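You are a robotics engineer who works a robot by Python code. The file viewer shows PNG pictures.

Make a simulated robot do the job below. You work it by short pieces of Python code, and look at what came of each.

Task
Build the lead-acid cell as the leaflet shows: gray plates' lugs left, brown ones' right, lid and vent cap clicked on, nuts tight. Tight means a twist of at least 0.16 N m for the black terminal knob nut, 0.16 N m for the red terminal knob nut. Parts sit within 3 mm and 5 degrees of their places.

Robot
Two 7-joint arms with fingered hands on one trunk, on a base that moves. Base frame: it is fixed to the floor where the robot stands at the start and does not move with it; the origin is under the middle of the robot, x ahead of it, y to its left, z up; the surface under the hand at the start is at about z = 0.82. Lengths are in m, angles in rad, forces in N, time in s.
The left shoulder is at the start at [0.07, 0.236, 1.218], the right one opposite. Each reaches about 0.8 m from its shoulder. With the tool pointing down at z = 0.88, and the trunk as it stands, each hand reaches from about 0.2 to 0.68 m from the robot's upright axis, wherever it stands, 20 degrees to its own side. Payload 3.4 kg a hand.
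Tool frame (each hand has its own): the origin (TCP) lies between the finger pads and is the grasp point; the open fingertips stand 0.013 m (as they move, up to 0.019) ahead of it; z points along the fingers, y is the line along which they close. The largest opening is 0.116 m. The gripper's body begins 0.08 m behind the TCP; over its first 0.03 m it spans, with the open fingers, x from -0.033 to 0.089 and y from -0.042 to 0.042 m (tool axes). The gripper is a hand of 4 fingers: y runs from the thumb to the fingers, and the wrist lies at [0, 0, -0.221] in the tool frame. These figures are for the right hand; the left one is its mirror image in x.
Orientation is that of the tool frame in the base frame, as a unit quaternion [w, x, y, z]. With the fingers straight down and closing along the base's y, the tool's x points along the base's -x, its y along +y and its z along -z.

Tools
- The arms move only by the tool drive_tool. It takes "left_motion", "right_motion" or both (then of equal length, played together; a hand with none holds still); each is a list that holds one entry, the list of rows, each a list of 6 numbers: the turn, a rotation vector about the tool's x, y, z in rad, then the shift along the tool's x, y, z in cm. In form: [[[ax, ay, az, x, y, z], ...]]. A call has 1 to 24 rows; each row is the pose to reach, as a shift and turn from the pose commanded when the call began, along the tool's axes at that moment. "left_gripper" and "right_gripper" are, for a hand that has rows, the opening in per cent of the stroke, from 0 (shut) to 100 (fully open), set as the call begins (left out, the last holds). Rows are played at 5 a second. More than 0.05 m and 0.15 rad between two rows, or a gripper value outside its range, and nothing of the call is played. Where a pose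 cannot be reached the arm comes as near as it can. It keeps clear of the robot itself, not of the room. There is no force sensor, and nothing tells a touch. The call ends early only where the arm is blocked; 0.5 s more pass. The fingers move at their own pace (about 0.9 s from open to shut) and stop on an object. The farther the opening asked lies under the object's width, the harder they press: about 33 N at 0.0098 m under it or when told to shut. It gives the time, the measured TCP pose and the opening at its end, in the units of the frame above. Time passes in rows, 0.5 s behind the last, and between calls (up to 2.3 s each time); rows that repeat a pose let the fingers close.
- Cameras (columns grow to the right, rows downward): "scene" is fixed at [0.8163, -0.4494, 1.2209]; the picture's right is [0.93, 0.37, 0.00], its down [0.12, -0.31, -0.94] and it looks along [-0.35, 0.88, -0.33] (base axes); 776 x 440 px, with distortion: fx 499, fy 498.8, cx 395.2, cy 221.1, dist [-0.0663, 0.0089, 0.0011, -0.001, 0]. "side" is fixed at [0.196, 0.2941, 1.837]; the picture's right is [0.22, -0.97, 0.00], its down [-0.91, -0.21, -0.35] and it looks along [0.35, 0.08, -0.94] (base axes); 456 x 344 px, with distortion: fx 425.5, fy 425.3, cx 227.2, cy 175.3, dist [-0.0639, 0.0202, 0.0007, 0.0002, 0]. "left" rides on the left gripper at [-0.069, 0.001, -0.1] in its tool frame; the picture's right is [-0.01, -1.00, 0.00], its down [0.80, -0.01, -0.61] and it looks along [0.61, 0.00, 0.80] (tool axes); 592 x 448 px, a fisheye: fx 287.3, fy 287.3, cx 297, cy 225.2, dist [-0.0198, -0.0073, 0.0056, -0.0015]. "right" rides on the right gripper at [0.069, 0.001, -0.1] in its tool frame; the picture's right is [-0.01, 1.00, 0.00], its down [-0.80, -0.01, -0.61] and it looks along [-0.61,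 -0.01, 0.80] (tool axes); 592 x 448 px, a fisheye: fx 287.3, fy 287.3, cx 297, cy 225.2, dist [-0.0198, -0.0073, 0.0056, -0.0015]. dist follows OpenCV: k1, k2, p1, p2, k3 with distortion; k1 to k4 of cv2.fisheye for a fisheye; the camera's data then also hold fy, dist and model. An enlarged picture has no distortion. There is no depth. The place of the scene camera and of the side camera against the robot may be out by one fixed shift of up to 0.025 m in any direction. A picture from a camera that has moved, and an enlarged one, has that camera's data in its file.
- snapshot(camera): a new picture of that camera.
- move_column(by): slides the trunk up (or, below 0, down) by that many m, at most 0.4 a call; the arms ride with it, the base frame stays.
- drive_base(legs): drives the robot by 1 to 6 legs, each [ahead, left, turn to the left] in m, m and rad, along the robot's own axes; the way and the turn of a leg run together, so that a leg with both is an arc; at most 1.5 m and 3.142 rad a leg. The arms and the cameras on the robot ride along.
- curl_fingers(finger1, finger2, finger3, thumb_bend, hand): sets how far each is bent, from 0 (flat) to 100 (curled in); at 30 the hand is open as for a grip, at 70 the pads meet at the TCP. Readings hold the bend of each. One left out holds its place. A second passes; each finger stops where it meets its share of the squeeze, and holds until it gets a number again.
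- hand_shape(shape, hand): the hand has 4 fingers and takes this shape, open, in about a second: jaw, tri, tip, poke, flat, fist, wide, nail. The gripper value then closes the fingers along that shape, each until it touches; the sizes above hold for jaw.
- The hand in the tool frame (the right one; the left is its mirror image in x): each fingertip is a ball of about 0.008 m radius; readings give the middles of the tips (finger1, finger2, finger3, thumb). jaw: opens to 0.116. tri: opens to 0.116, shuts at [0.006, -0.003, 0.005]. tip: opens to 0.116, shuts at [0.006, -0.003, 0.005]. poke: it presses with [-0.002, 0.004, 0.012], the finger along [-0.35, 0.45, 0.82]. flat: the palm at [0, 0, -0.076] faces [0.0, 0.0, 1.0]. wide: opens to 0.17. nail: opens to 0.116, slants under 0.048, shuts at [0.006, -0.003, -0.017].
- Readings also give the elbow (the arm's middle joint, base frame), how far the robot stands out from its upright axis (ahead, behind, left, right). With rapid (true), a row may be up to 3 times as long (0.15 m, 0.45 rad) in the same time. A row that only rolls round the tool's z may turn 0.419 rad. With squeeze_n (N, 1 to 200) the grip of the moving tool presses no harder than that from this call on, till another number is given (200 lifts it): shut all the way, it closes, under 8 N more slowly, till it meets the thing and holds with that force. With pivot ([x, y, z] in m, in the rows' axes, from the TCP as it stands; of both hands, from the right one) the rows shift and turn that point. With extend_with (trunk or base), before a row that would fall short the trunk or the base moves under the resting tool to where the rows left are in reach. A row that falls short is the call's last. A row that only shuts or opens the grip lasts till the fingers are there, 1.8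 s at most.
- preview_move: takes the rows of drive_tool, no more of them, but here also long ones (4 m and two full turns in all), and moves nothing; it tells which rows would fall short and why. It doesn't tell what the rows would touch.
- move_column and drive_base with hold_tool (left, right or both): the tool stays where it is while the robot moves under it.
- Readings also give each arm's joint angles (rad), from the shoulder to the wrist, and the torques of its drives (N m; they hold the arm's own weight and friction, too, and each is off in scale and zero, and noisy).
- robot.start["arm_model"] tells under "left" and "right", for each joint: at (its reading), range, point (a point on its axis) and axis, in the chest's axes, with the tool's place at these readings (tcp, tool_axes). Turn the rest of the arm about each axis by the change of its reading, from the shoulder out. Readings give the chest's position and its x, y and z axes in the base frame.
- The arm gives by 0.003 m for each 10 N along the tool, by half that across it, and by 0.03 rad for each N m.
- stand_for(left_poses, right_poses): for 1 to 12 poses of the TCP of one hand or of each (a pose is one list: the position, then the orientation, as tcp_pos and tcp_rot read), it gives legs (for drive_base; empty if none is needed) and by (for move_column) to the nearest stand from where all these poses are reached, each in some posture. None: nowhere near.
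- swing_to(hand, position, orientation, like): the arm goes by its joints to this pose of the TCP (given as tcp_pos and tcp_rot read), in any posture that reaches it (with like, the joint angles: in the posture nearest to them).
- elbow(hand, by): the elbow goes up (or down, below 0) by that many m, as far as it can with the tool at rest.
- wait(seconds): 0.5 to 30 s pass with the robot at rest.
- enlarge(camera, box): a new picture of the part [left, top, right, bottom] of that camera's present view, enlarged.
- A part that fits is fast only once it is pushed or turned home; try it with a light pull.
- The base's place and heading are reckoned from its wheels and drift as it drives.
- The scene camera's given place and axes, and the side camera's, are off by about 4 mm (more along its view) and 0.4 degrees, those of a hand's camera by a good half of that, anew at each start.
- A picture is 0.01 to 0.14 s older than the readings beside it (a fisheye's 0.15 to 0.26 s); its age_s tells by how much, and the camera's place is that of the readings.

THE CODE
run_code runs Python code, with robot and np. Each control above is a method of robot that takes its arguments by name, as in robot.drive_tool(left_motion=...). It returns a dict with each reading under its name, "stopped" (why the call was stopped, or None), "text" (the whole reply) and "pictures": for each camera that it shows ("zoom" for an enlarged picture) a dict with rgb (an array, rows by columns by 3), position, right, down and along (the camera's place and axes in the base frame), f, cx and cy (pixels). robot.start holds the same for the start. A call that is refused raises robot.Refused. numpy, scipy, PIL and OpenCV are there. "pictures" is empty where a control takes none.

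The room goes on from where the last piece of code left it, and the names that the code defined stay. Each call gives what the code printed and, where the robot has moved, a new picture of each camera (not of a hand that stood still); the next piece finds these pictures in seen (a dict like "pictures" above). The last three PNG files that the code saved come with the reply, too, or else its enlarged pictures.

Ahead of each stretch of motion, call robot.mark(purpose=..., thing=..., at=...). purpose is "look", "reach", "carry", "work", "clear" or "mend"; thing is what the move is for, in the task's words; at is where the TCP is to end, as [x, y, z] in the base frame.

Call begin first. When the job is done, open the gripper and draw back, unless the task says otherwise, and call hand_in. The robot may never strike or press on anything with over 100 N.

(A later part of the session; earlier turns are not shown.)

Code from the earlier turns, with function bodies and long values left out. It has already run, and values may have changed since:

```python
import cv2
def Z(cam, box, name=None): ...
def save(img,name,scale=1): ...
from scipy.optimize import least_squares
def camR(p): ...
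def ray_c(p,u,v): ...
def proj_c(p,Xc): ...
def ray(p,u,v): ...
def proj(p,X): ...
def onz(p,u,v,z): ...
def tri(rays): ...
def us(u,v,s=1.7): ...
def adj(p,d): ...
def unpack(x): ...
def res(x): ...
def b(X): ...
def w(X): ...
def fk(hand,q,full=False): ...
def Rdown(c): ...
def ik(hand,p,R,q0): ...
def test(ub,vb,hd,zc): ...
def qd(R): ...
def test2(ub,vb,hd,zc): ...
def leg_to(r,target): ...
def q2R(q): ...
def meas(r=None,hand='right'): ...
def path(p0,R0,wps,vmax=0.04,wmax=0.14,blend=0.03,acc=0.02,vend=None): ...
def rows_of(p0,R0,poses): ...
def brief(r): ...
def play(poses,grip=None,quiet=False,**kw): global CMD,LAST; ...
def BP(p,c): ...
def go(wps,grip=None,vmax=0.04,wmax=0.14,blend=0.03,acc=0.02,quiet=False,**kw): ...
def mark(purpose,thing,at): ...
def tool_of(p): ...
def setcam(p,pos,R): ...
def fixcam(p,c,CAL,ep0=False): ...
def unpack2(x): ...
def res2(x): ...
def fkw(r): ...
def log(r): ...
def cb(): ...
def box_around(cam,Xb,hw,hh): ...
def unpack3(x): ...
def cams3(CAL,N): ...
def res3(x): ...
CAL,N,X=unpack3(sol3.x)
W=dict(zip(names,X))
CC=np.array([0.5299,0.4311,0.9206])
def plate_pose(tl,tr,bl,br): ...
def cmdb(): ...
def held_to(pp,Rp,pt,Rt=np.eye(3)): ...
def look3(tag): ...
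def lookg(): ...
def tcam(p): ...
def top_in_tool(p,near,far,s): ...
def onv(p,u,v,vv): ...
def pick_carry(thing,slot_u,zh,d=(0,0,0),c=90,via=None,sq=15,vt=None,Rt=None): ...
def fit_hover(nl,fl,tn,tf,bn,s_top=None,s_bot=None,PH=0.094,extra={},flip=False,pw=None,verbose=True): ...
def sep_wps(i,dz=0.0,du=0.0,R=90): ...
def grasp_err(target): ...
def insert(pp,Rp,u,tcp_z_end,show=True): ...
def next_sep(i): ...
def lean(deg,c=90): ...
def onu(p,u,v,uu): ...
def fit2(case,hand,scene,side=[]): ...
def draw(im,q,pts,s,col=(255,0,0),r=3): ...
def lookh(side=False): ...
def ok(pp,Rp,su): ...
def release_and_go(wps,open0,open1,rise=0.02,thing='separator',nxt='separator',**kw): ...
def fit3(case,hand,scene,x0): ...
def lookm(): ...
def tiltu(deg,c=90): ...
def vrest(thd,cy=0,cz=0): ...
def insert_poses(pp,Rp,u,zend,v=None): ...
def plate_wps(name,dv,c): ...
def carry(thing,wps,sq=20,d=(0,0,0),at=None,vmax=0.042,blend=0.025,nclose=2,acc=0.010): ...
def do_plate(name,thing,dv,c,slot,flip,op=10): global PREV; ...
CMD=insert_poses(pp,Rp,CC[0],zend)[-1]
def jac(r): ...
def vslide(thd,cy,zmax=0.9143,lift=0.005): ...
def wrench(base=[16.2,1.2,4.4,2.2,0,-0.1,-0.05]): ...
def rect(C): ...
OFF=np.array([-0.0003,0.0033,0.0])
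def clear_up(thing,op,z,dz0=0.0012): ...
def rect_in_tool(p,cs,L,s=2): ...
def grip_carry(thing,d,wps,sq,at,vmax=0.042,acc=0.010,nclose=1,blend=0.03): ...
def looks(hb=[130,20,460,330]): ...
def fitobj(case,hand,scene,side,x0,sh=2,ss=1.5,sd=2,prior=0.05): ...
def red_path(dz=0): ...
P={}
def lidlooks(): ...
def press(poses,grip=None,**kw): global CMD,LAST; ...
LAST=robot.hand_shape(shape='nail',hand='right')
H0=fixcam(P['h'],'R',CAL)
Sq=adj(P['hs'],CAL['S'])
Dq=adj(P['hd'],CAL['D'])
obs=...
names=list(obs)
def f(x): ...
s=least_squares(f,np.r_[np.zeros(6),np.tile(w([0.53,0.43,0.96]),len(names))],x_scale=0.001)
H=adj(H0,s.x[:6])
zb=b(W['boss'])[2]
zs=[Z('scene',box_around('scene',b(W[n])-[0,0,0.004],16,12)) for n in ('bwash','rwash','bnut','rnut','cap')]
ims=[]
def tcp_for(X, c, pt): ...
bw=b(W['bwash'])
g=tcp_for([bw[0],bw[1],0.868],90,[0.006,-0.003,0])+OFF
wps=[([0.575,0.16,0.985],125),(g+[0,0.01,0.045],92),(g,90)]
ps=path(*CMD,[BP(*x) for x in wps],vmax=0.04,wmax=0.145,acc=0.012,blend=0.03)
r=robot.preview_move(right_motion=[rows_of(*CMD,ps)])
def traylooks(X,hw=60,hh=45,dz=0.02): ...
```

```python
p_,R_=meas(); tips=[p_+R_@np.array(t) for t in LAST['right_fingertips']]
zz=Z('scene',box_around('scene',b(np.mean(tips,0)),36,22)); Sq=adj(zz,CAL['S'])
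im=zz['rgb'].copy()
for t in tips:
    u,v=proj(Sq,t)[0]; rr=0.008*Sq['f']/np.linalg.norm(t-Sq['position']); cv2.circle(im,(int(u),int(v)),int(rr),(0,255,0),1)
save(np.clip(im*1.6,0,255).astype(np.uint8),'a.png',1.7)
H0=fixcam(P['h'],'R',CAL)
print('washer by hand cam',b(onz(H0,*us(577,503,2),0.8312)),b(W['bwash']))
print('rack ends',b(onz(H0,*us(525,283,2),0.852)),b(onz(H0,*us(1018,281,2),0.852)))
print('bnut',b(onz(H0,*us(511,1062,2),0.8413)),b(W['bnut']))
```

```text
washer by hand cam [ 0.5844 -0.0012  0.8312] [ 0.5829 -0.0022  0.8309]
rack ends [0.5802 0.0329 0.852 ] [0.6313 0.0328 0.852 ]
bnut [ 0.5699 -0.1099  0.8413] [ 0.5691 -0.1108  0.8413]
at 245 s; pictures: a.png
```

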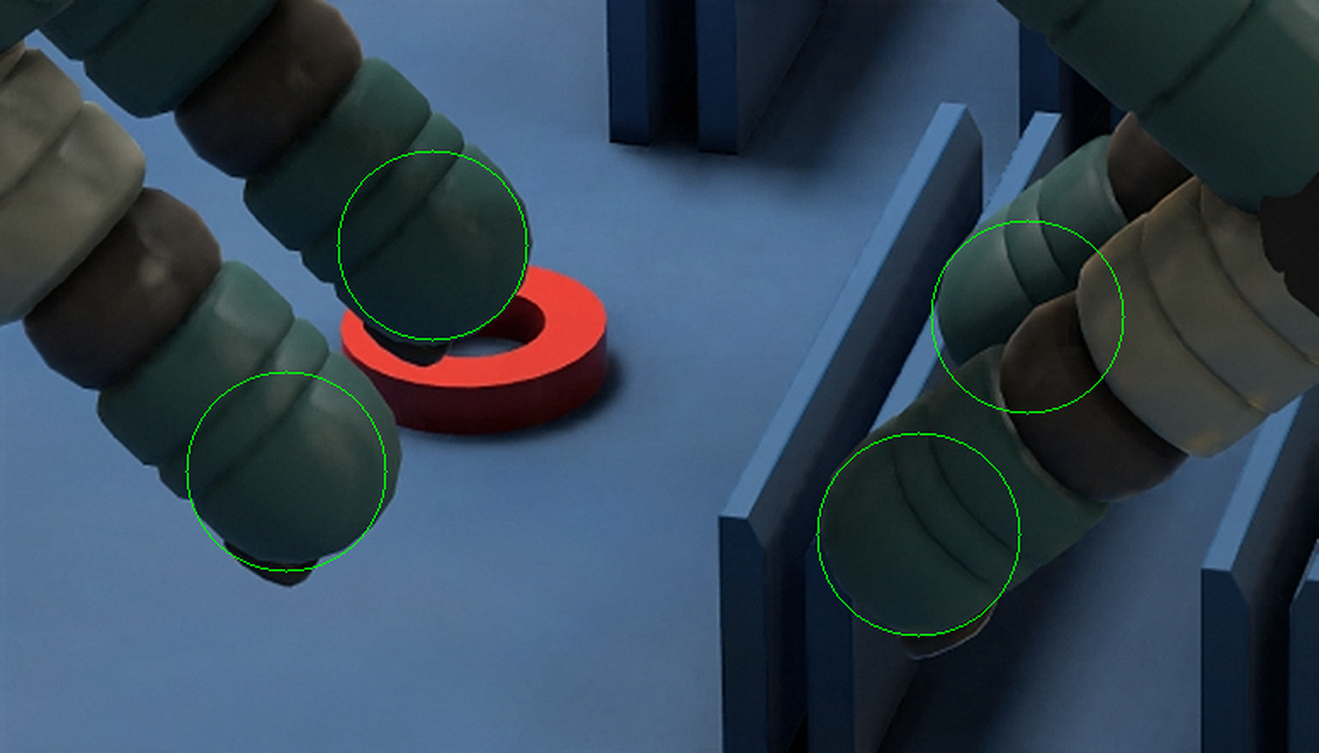

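```python
FP=np.array([0.0178,0,-0.0167])
g=tcp_for([bw[0],bw[1],0.8350],73,FP)+[0.0002,0.0031,0]; print(g)
BASE=np.array(LAST['right_joint torques'])
mark('reach','black washer',g)
go([(g+[0,0,0.022],73),(g,73)],vmax=0.016,acc=0.006,blend=0.008)
print(LAST['right_fingertips'],wrench(BASE))
traylooks(bw,50,36,0.01)
```

```text
[ 0.5779 -0.0161  0.8183]
t 247.1 stop None tcp [ 0.5774 -0.0188  0.8186] c 72.91 zax [-0.0017 -0.0011 -1.    ] gap 0.0351 q [0.899, 2.068, -1.848, 1.979, 1.534, -0.646, 1.145] tq [-1.37, 5.4, 2.04, 1.23, 0.03, -0.06, -0.04] elb [ 0.434  -0.136   1.2848] chest z 1.2229
[[0.0174, 0.025, -0.0165], [-0.0194, 0.025, -0.0168], [-0.0189, -0.0257, -0.016], [0.0179, -0.0249, -0.017]] [-4.7461 -0.2911  0.1697  0.2467 -0.9796  0.0153]
cam tool [ 0.5785 -0.0189  0.818 ] minus cmd [ 0.0006 -0.0028 -0.0003]
at 247 s; pictures: scene, right, side, a.png, b.png
```

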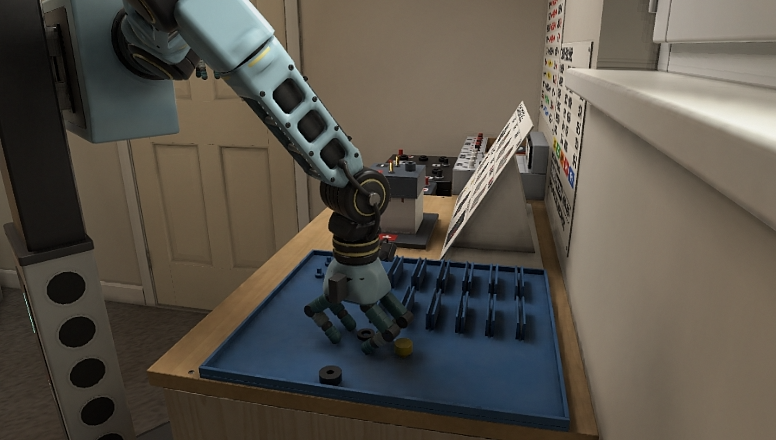

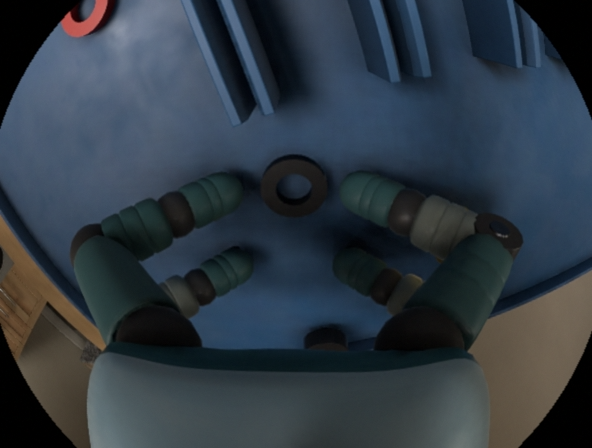

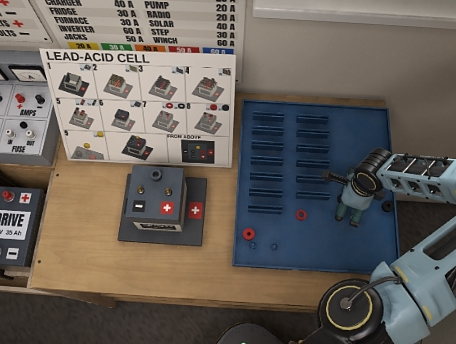

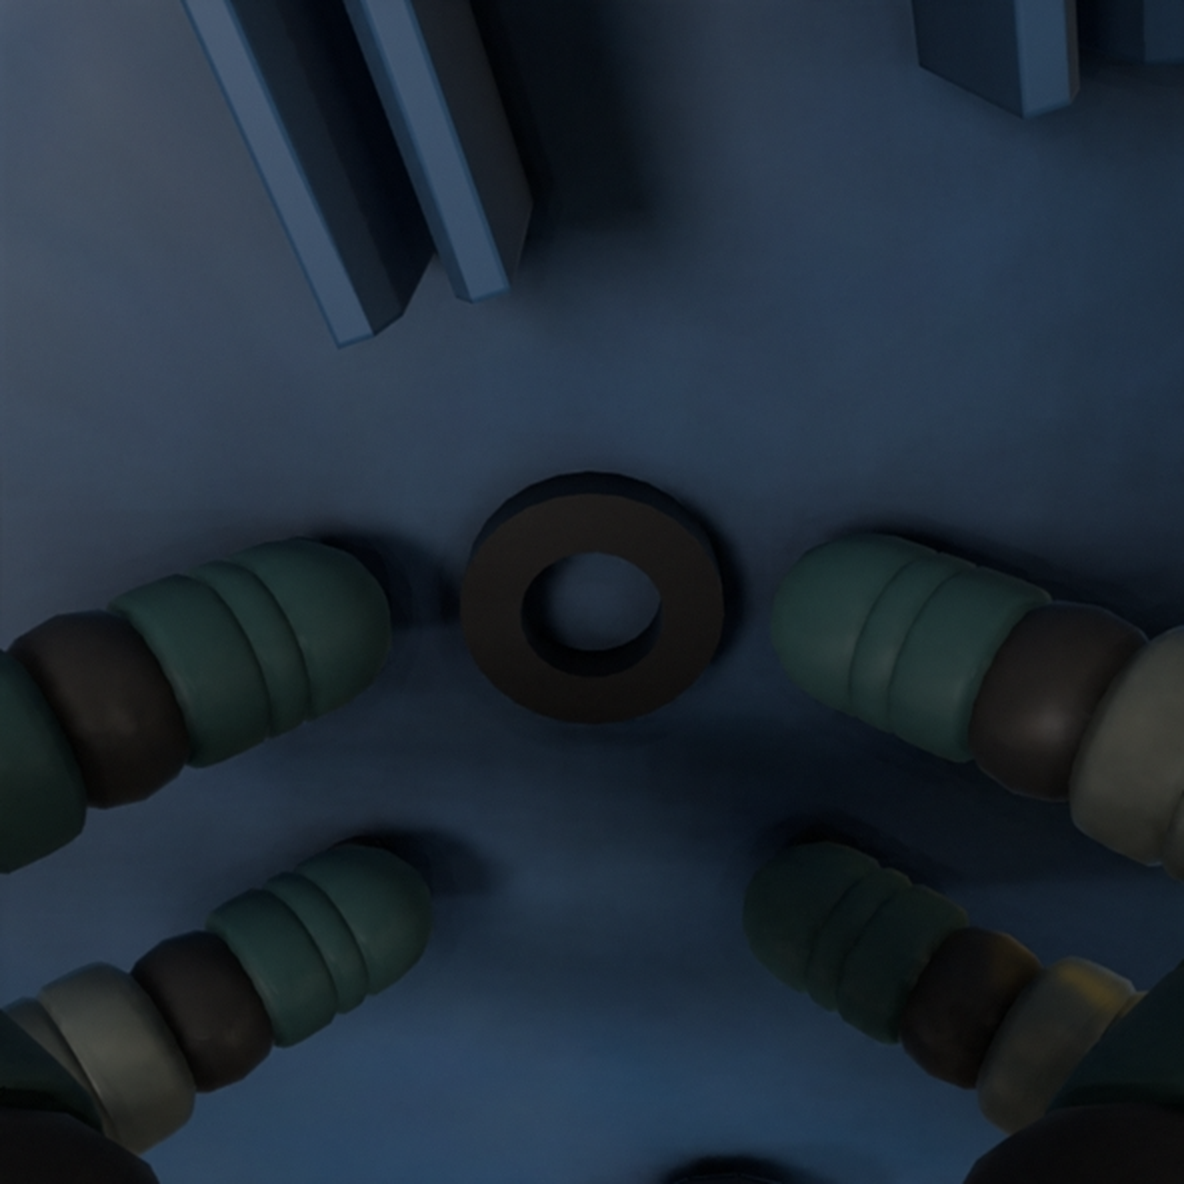

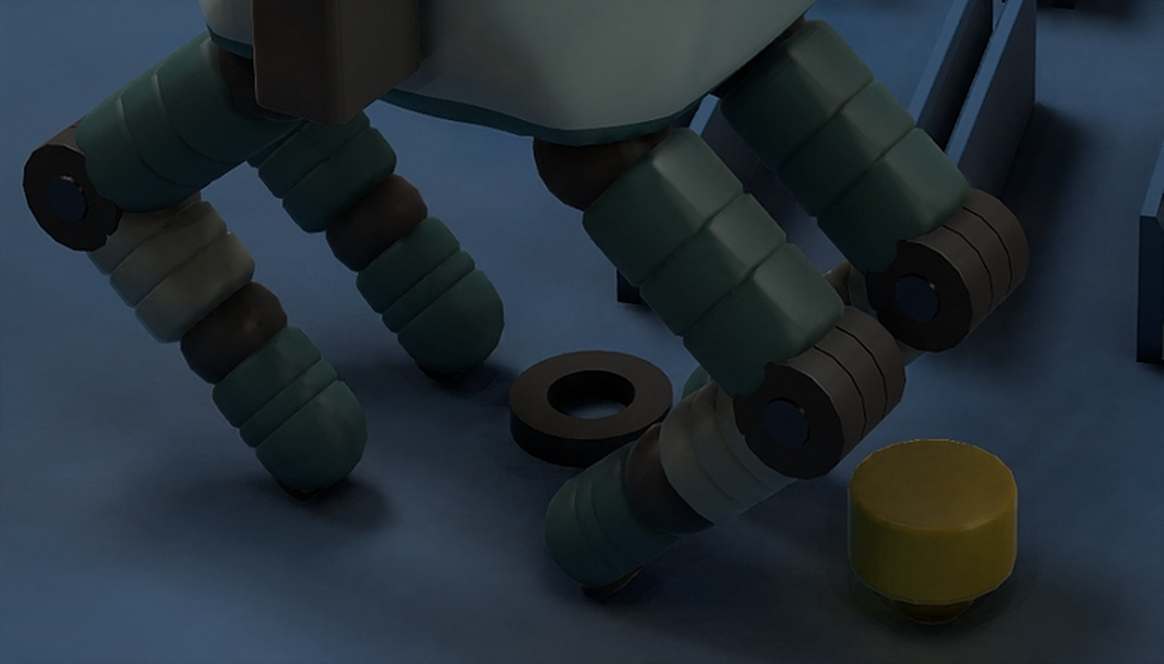

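```python
def circ_tool(p,uvs,D,s=2,z0=-0.012):
    c=tcam(p)
    def f(x): return [np.linalg.norm(onz(c,*us(*uv,s),x[2])[:2]-x[:2])-D/2 for uv in uvs]
    r=least_squares(f,[0.018,0,z0],x_scale=0.001); return r.x,np.round(r.fun*1000,2)
print(circ_tool(P['h'],[(461,610),(724,607),(594,493),(593,723)],0.0255))
c=tcam(P['h'])
print('balls',onz(c,*us(302,626,2),-0.0167),onz(c,*us(860,620,2),-0.0167))
print('washer at z=-0.0128',onz(c,*us(592,613,2),-0.0128))
for t in LAST['right_fingertips']: print((proj(c,np.array(t))[0]+.5)*2-.5)
```

```text
(array([ 0.0159,  0.0007, -0.0109]), array([-0.01, -0.01,  0.01,  0.01]))
balls [ 0.0185 -0.0259 -0.0167] [ 0.0187  0.0252 -0.0167]
washer at z=-0.0128 [ 0.0174  0.0007 -0.0128]
[855.1505 631.4299]
[812.9827 916.253 ]
[361.0936 910.3618]
[312.7502 632.8797]
at 247 s; pictures: none, as the robot has not moved
```

```python
print('D from hover',np.linalg.norm(onz(H0,*us(486,503,2),0.8312)-onz(H0,*us(667,503,2),0.8312)))
zz=Z('scene',box_around('scene',bw+[-0.015,-0.015,0.003],32,20)); Sq=adj(zz,CAL['S'])
p_,R_=tool_of(P['h']); tips=[p_+R_@np.array(t) for t in LAST['right_fingertips']]
im=np.clip(zz['rgb']*2.2,0,255).astype(np.uint8)
for t in tips:
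    u,v=proj(Sq,t)[0]; rr=0.008*Sq['f']/np.linalg.norm(t-Sq['position']); cv2.circle(im,(int(round(u)),int(round(v))),int(round(rr)),(0,255,0),1); print(b(t))
    u,v=proj(Sq,np.r_[t[:2],0.8262])[0]; cv2.drawMarker(im,(int(round(u)),int(round(v))),(255,0,0),cv2.MARKER_CROSS,8,1)
save(im,'a.png',1.7)
```

```text
D from hover 0.024843457534390764
[ 0.6075 -0.0097  0.8345]
[ 0.5967 -0.0448  0.8348]
[ 0.5484 -0.0295  0.834 ]
[0.5599 0.0055 0.8351]
at 247 s; pictures: a.png
```

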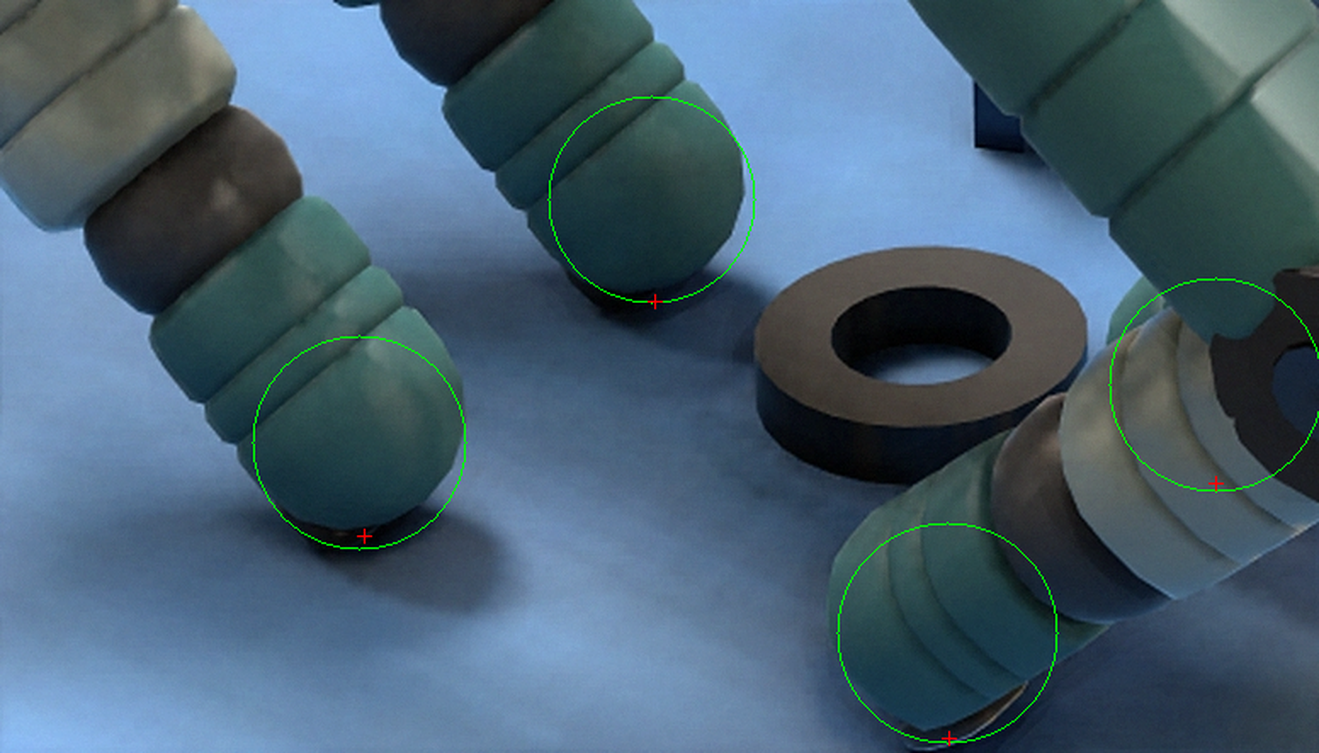

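```python
p,R=cmdb(); p=p+R@np.array([-0.001,0.0005,0.0012])
play([BP(p,R)],quiet=True); print(wrench(BASE))
play([CMD],grip=0,squeeze_n=5); print(LAST['right_fingertips'],LAST['right_bend'])
P['h0']=Z('right',[170,70,420,320]); save(P['h0']['rgb'],'c.png',1)
mark('carry','black washer',[0.5297,0.443,0.953])
play([BP(p+[0,0,dz],R) for dz in (0.006,0.014,0.022)]); print(LAST['right_fingertips'],LAST['right_bend'])
traylooks(bw,50,36,0.02)
```

```text
[-2.5517 -1.7731 -3.8202  0.2286 -0.2237  0.0576]
t 248.5 stop None tcp [ 0.577  -0.0203  0.8192] c 72.91 zax [-0.0017 -0.0011 -1.    ] gap 0.0169 q [0.899, 2.066, -1.852, 1.976, 1.538, -0.642, 1.138] tq [-0.58, 5.4, 2.05, 0.95, 0.12, -0.03, -0.05] elb [ 0.434  -0.136   1.2848] chest z 1.2244
[[0.0197, 0.0182, -0.0169], [-0.0193, 0.0152, -0.0173], [-0.0197, -0.0162, -0.0163], [0.018, -0.0165, -0.0167]] [69.0, 70.0, 70.0, 48.0]
t 249.7 stop None tcp [ 0.5787 -0.0196  0.8382] c 72.91 zax [-0.0017 -0.0011 -1.    ] gap 0.0023 q [0.939, 2.128, -1.826, 2.014, 1.55, -0.714, 1.112] tq [-0.52, 5.46, 2.42, 0.58, 0.14, -0.21, -0.09] elb [ 0.4212 -0.1458  1.2895] chest z 1.2249
[[0.0195, 0.011, -0.018], [-0.0189, 0.0059, -0.0154], [-0.0185, -0.0058, -0.0158], [0.0186, -0.0109, -0.0183]] [72.0, 76.0, 76.0, 48.0]
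cam tool [ 0.5789 -0.0187  0.8383] minus cmd [ 0.0009 -0.0015 -0.0008]
at 250 s; pictures: scene, right, side, c.png, a.png, b.png
```

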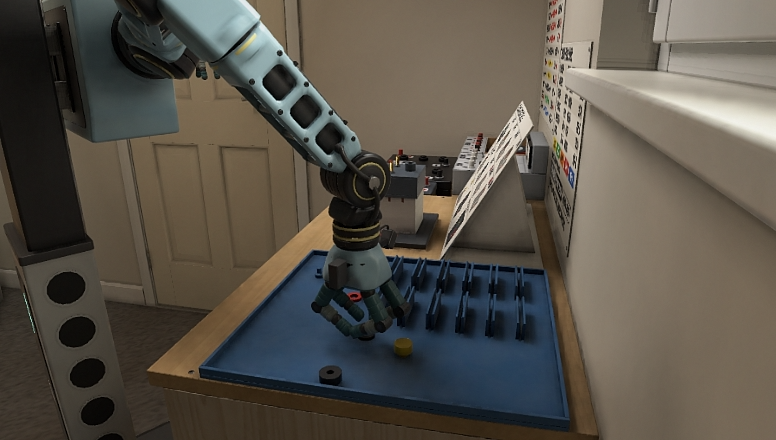

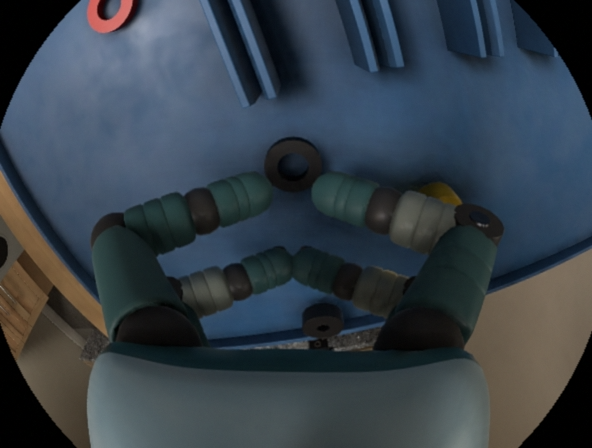

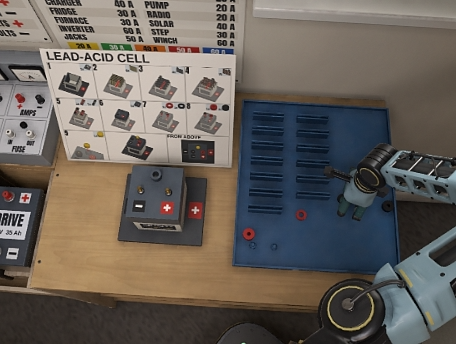

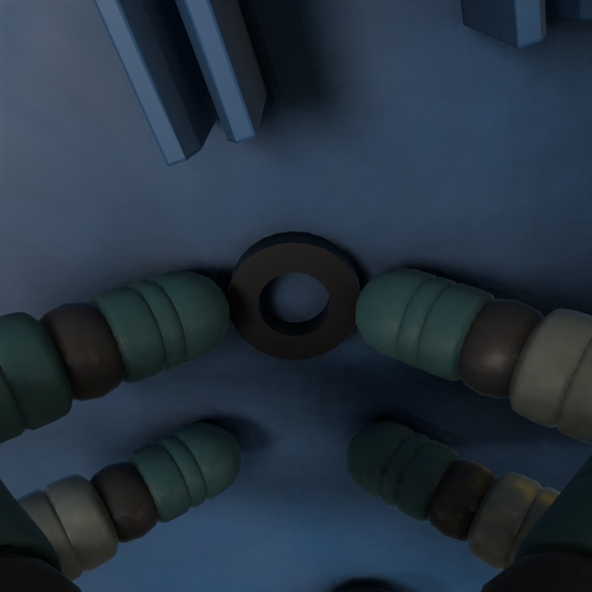

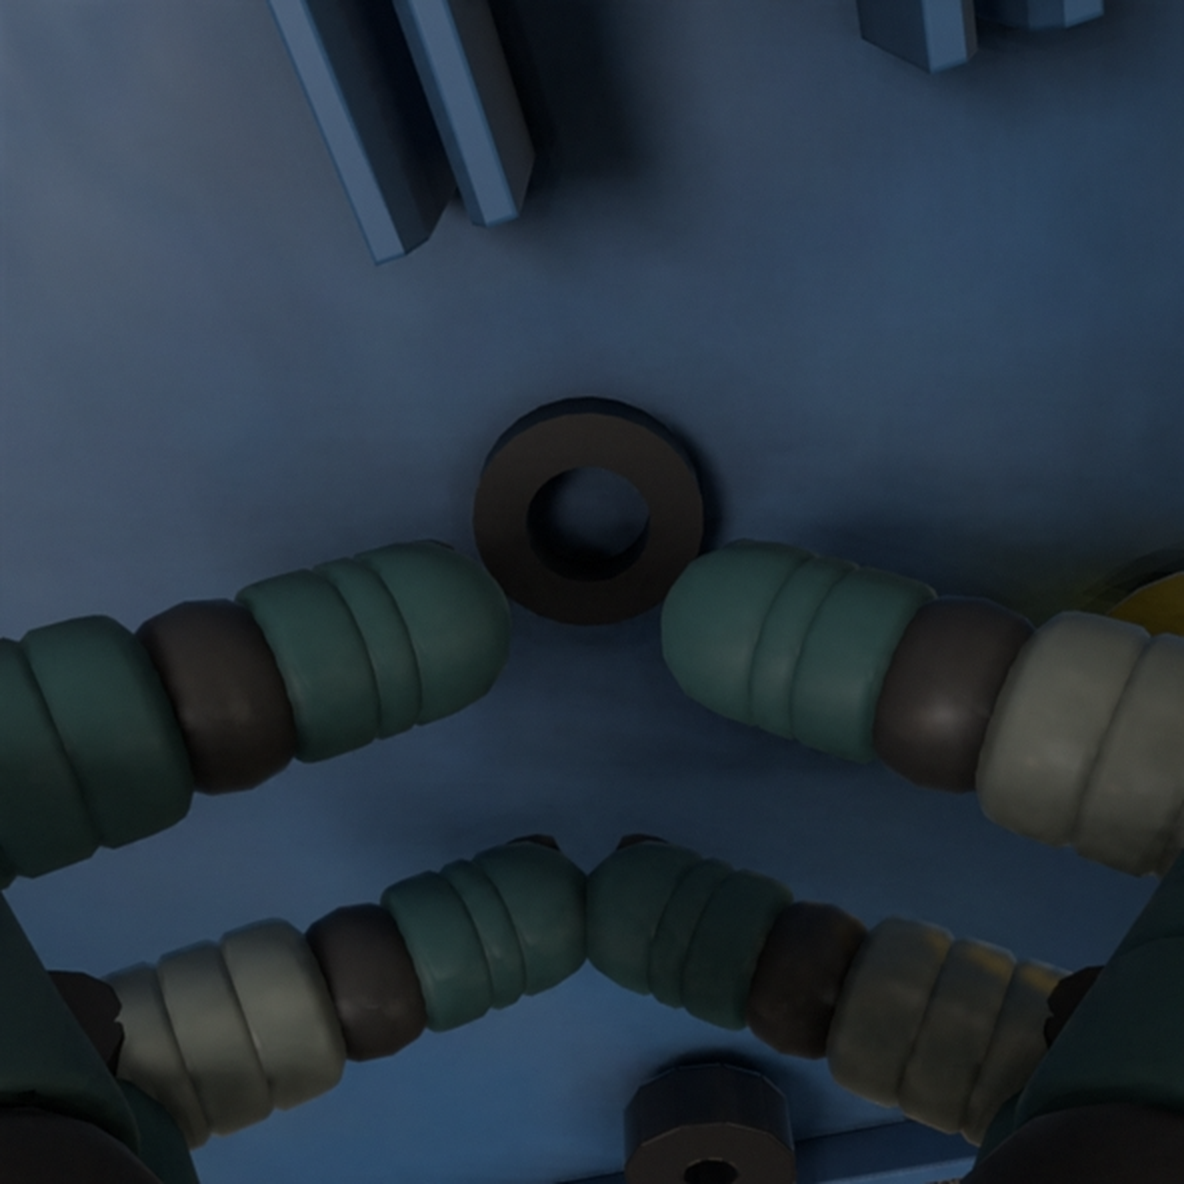

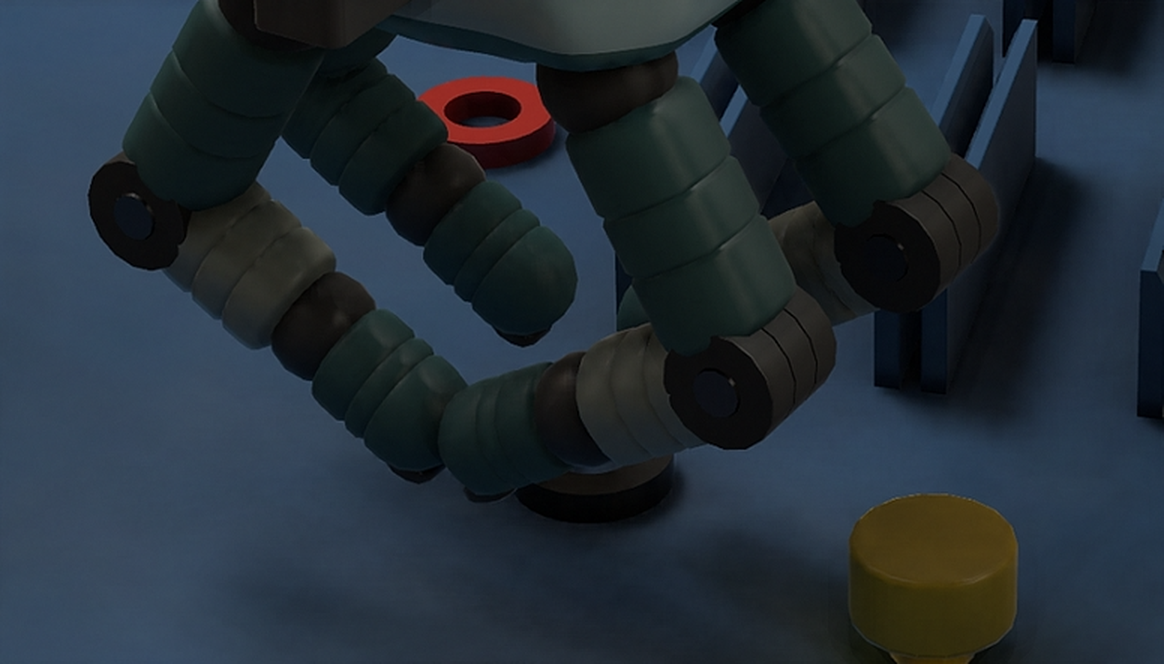

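```python
P['h']=Z('right',[170,70,420,320]); save(P['h']['rgb'],'a.png',2)
print(circ_tool(P['h'],[(473,520),(705,517),(590,412),(588,625)],0.0249,z0=0.007))
p_,R_=meas(); tips=[p_+R_@np.array(t) for t in LAST['right_fingertips']]
zz=Z('scene',box_around('scene',b(np.mean(tips,0)),22,14))
save(np.clip(zz['rgb']*2.2,0,255).astype(np.uint8),'b.png',1.7)
print(P['h'].get('age_s'),zz.get('age_s'))
```

```text
(array([0.0177, 0.0003, 0.0054]), array([ 0.02,  0.02, -0.03, -0.02]))
0.253 0.109
at 250 s; pictures: a.png, b.png
```

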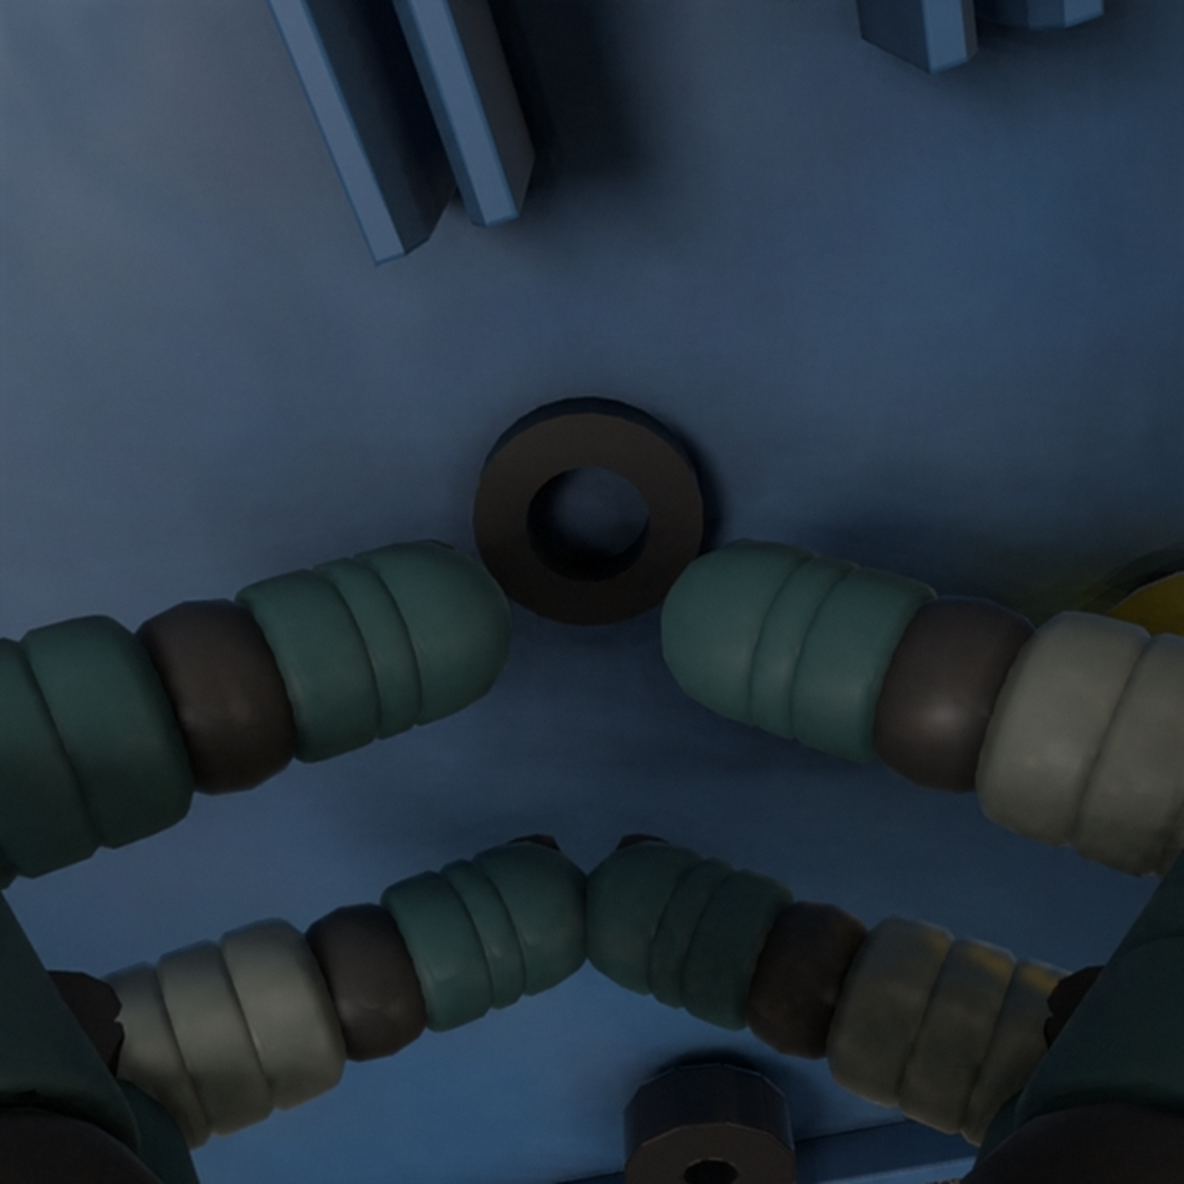

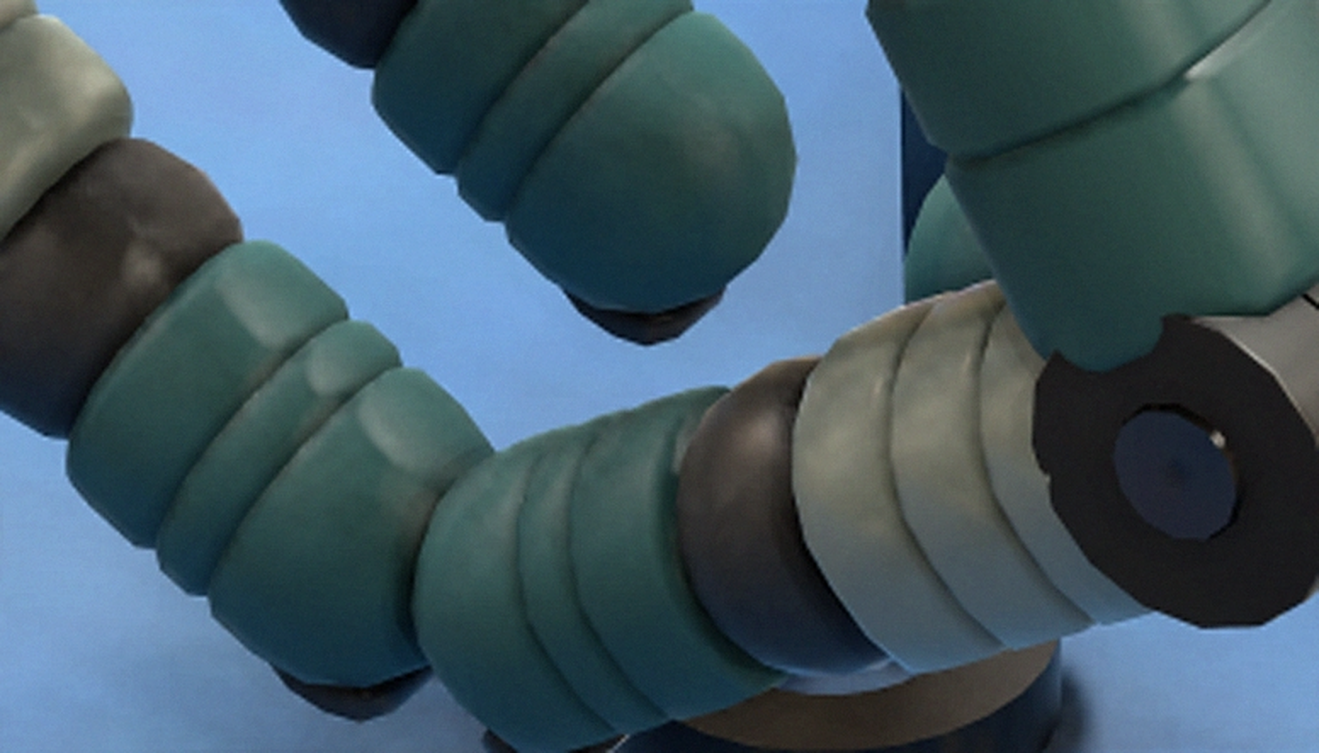

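```python
p,R=cmdb(); g=np.array([p[0],p[1],0.8148])+R@np.array([-0.0006,0,0])
mark('mend','black washer',g)
press([BP([g[0],g[1],z],R) for z in (0.838,0.835,0.829,0.822,0.817,0.8148)],grip=31)
print(LAST['right_fingertips'])
P['h0']=Z('right',[200,110,390,300]); save(P['h0']['rgb'],'c.png',1.4)
press([CMD]*5,grip=0,squeeze_n=5); print(LAST['right_fingertips'],LAST['right_bend'])
P['h']=Z('right',[200,110,390,300]); save(P['h']['rgb'],'a.png',2)
zz=Z('scene',box_around('scene',bw+[-0.008,-0.008,0.003],26,17))
save(np.clip(zz['rgb']*2.2,0,255).astype(np.uint8),'b.png',1.7)
```

```text
t 251.3 stop None tcp [ 0.5761 -0.0207  0.818 ] c 72.91 zax [-0.0017 -0.0011 -1.    ] gap 0.0346 q [0.93, 2.066, -1.876, 1.969, 1.531, -0.653, 1.133] tq [-1.47, 3.73, 1.35, 0.8, 0.28, -0.04, -0.08] elb [ 0.4339 -0.1381  1.2828] chest z 1.2239
meas-cmd [-1.733  -2.8957  3.2   ] wrench [-0.0944 -0.066  -7.3979  0.5149  0.3782  0.0593]
[[0.0185, 0.0246, -0.0166], [-0.0186, 0.0245, -0.0169], [-0.0196, -0.0254, -0.0168], [0.0178, -0.0249, -0.0168]]
t 253.0 stop None tcp [ 0.5771 -0.021   0.8173] c 72.91 zax [-0.0017 -0.0011 -1.    ] gap 0.0128 q [0.93, 2.063, -1.878, 1.967, 1.527, -0.651, 1.136] tq [-1.99, 5.0, 1.44, 1.08, -0.02, -0.08, 0.02] elb [ 0.4321 -0.136   1.2802] chest z 1.2243
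meas-cmd [-0.7791 -3.2562  2.5   ] wrench [-4.9728 -0.2618 -3.006  -0.0001 -1.149  -0.0382]
[[0.0188, 0.0177, -0.0187], [-0.0194, 0.007, -0.0186], [-0.0196, -0.0073, -0.0177], [0.0177, -0.017, -0.0182]] [68.0, 76.0, 76.0, 48.0]
at 253 s; pictures: scene, right, side, c.png, a.png, b.png
```

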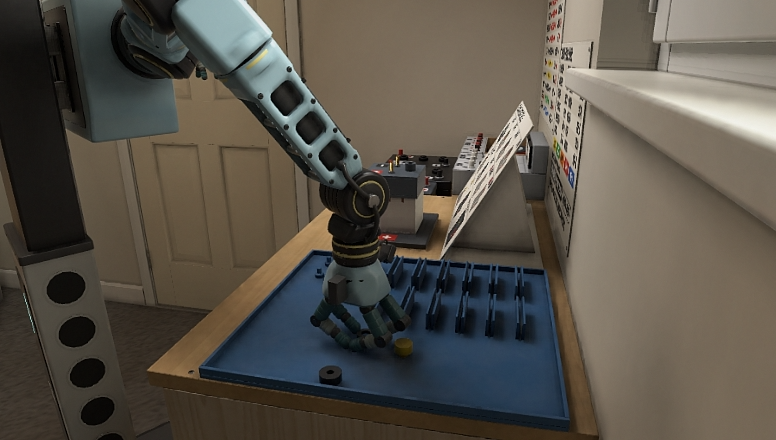

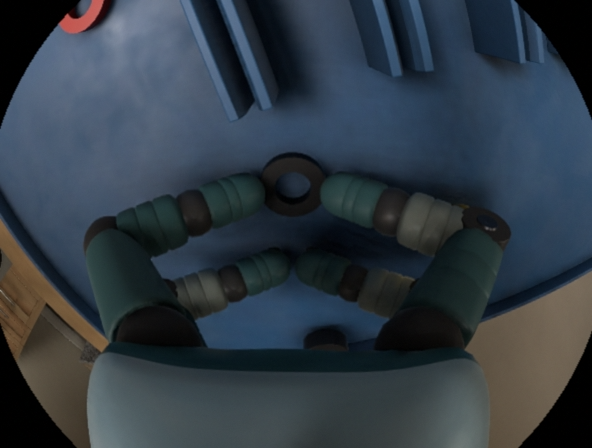

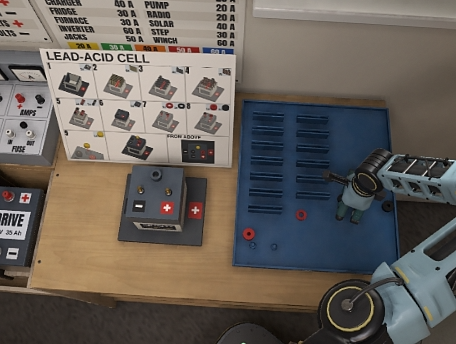

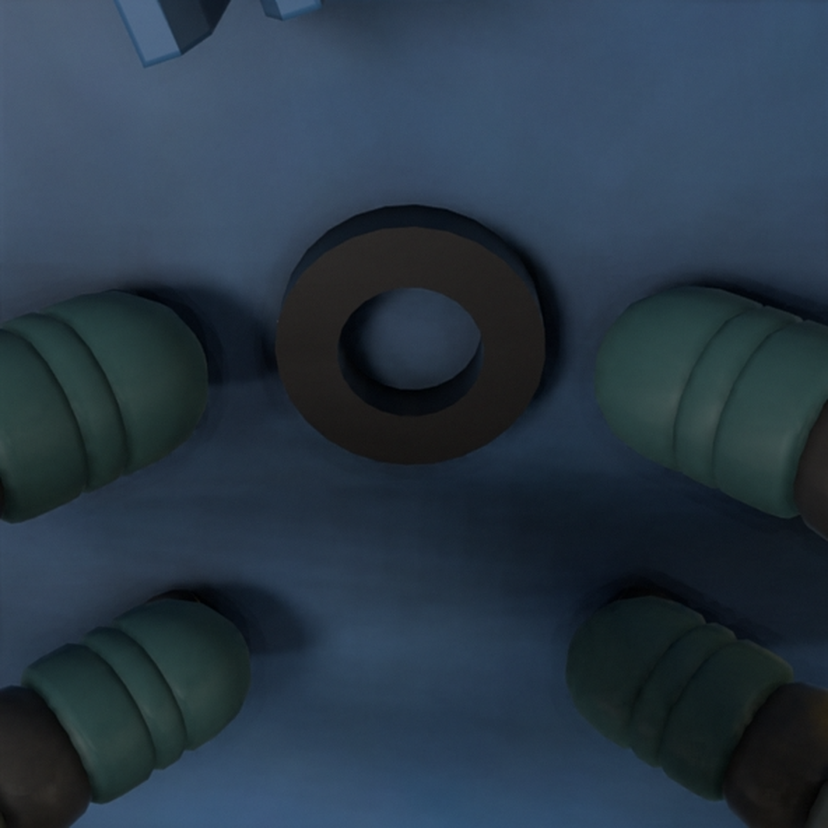

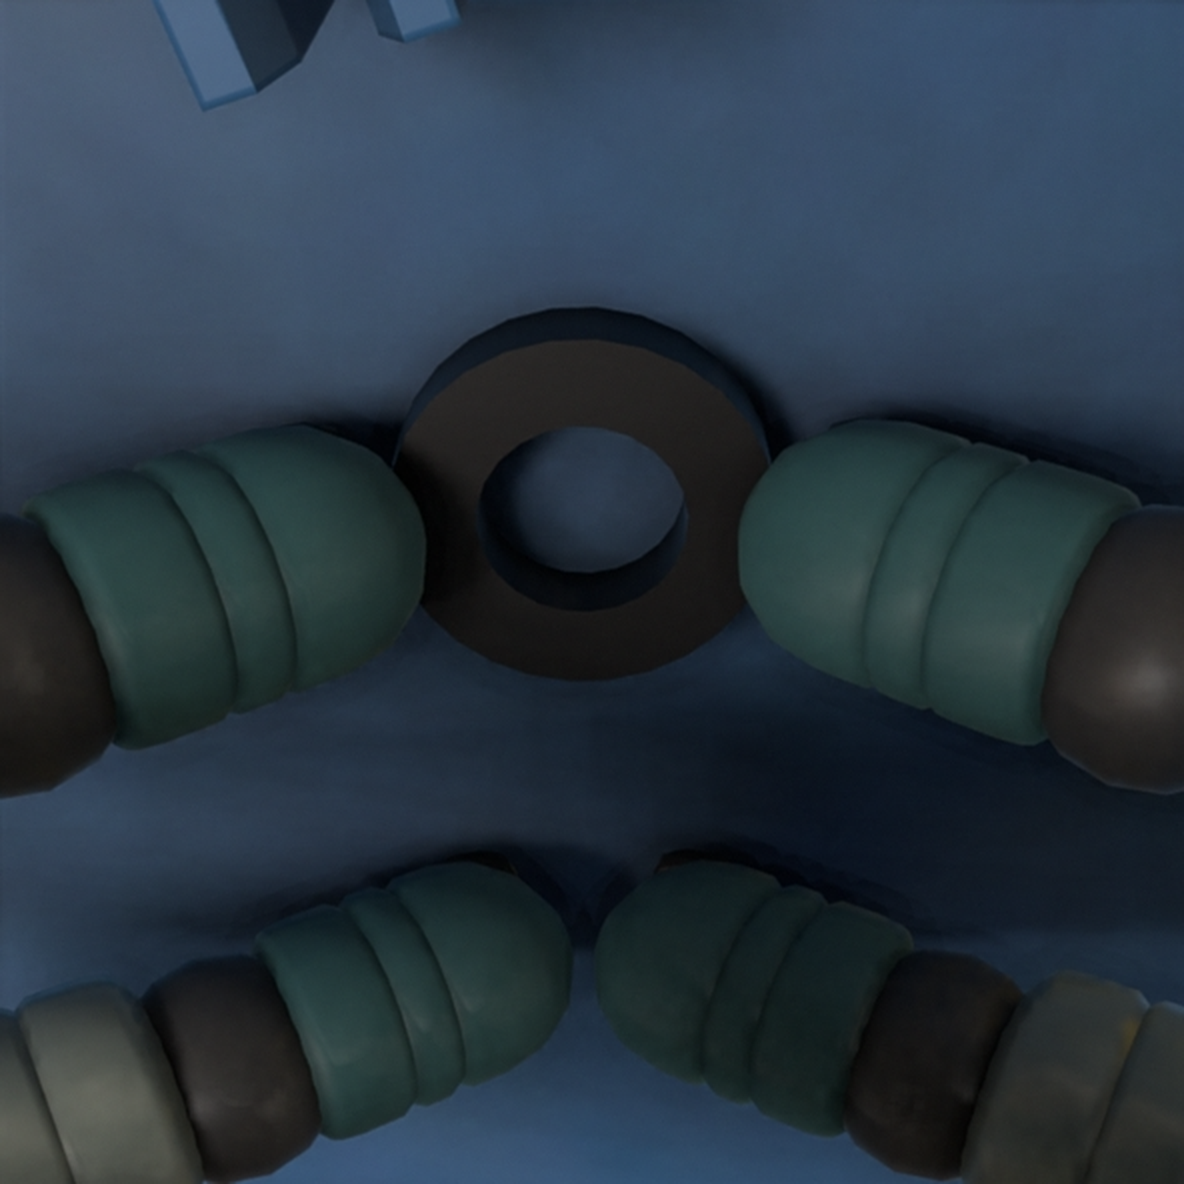

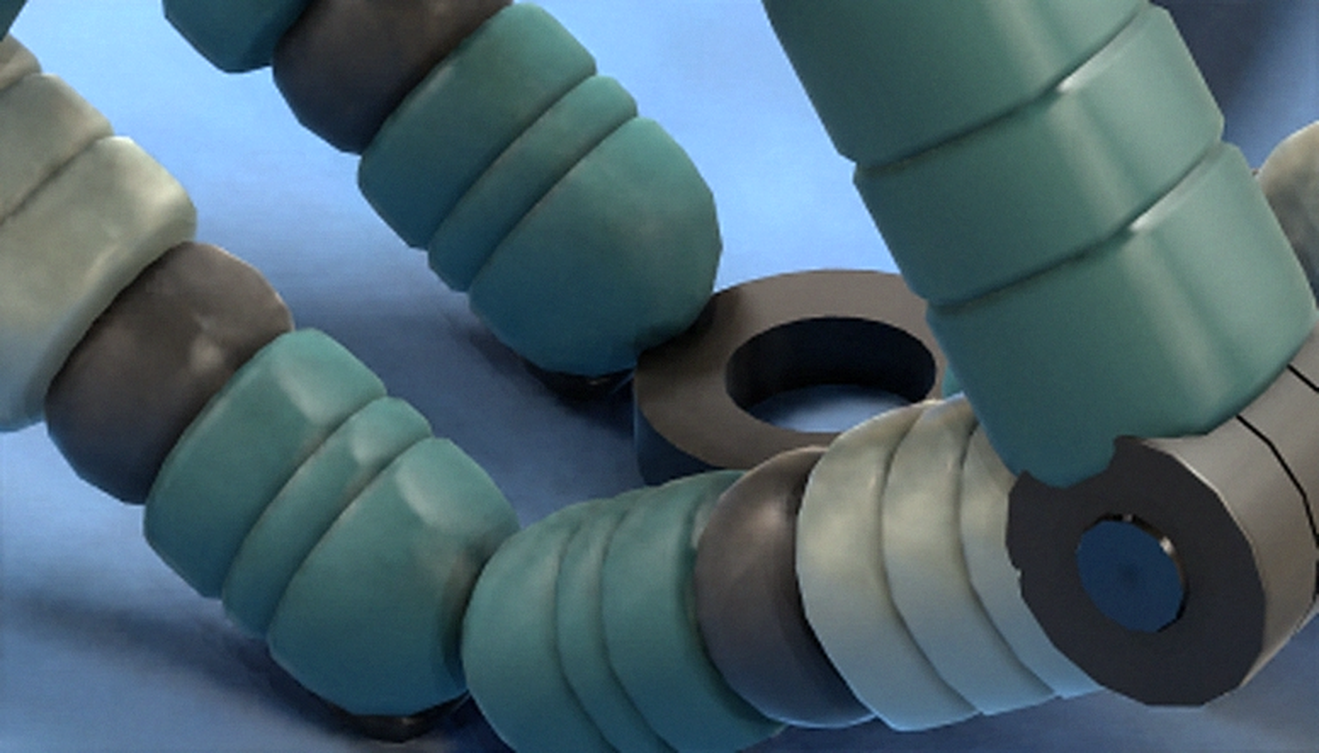

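```python
print(circ_tool(P['h'],[(479,515),(687,515),(583,426),(583,610)],0.0136),circ_tool(P['h'],[(583,339),(583,681),(402,455),(764,455)],0.0249))
p,R=cmdb()
press([BP([p[0],p[1],z],R) for z in (0.8148,0.8148,0.8215,0.829)])
print(LAST['right_fingertips'],LAST['right_bend'])
P['h']=Z('right',[200,110,390,300]); save(P['h']['rgb'],'a.png',2)
zz=Z('scene',box_around('scene',bw+[-0.008,-0.008,0.003],26,17))
save(np.clip(zz['rgb']*2.2,0,255).astype(np.uint8),'b.png',1.7)
```

```text
(array([ 0.0181,  0.0003, -0.0137]), array([-0.04, -0.04,  0.04,  0.04])) (array([ 0.0185,  0.0003, -0.0146]), array([ 0.15,  0.06, -0.11, -0.11]))
t 254.4 stop None tcp [ 0.5778 -0.0213  0.8284] c 72.91 zax [-0.0017 -0.0011 -1.    ] gap 0.003 q [0.927, 2.101, -1.847, 1.995, 1.543, -0.681, 1.117] tq [-1.46, 5.61, 2.94, 0.97, 0.0, -0.17, 0.01] elb [ 0.4303 -0.1401  1.2861] chest z 1.2241
meas-cmd [-0.1211 -3.5677 -0.6   ] wrench [-3.5776  1.0077  2.3979 -0.4223 -0.7534 -0.0253]
[[0.0187, 0.0121, -0.0181], [-0.0187, 0.0072, -0.0165], [-0.0184, -0.0054, -0.0159], [0.0184, -0.0104, -0.0174]] [73.0, 76.0, 76.0, 48.0]
at 254 s; pictures: scene, right, side, a.png, b.png
```

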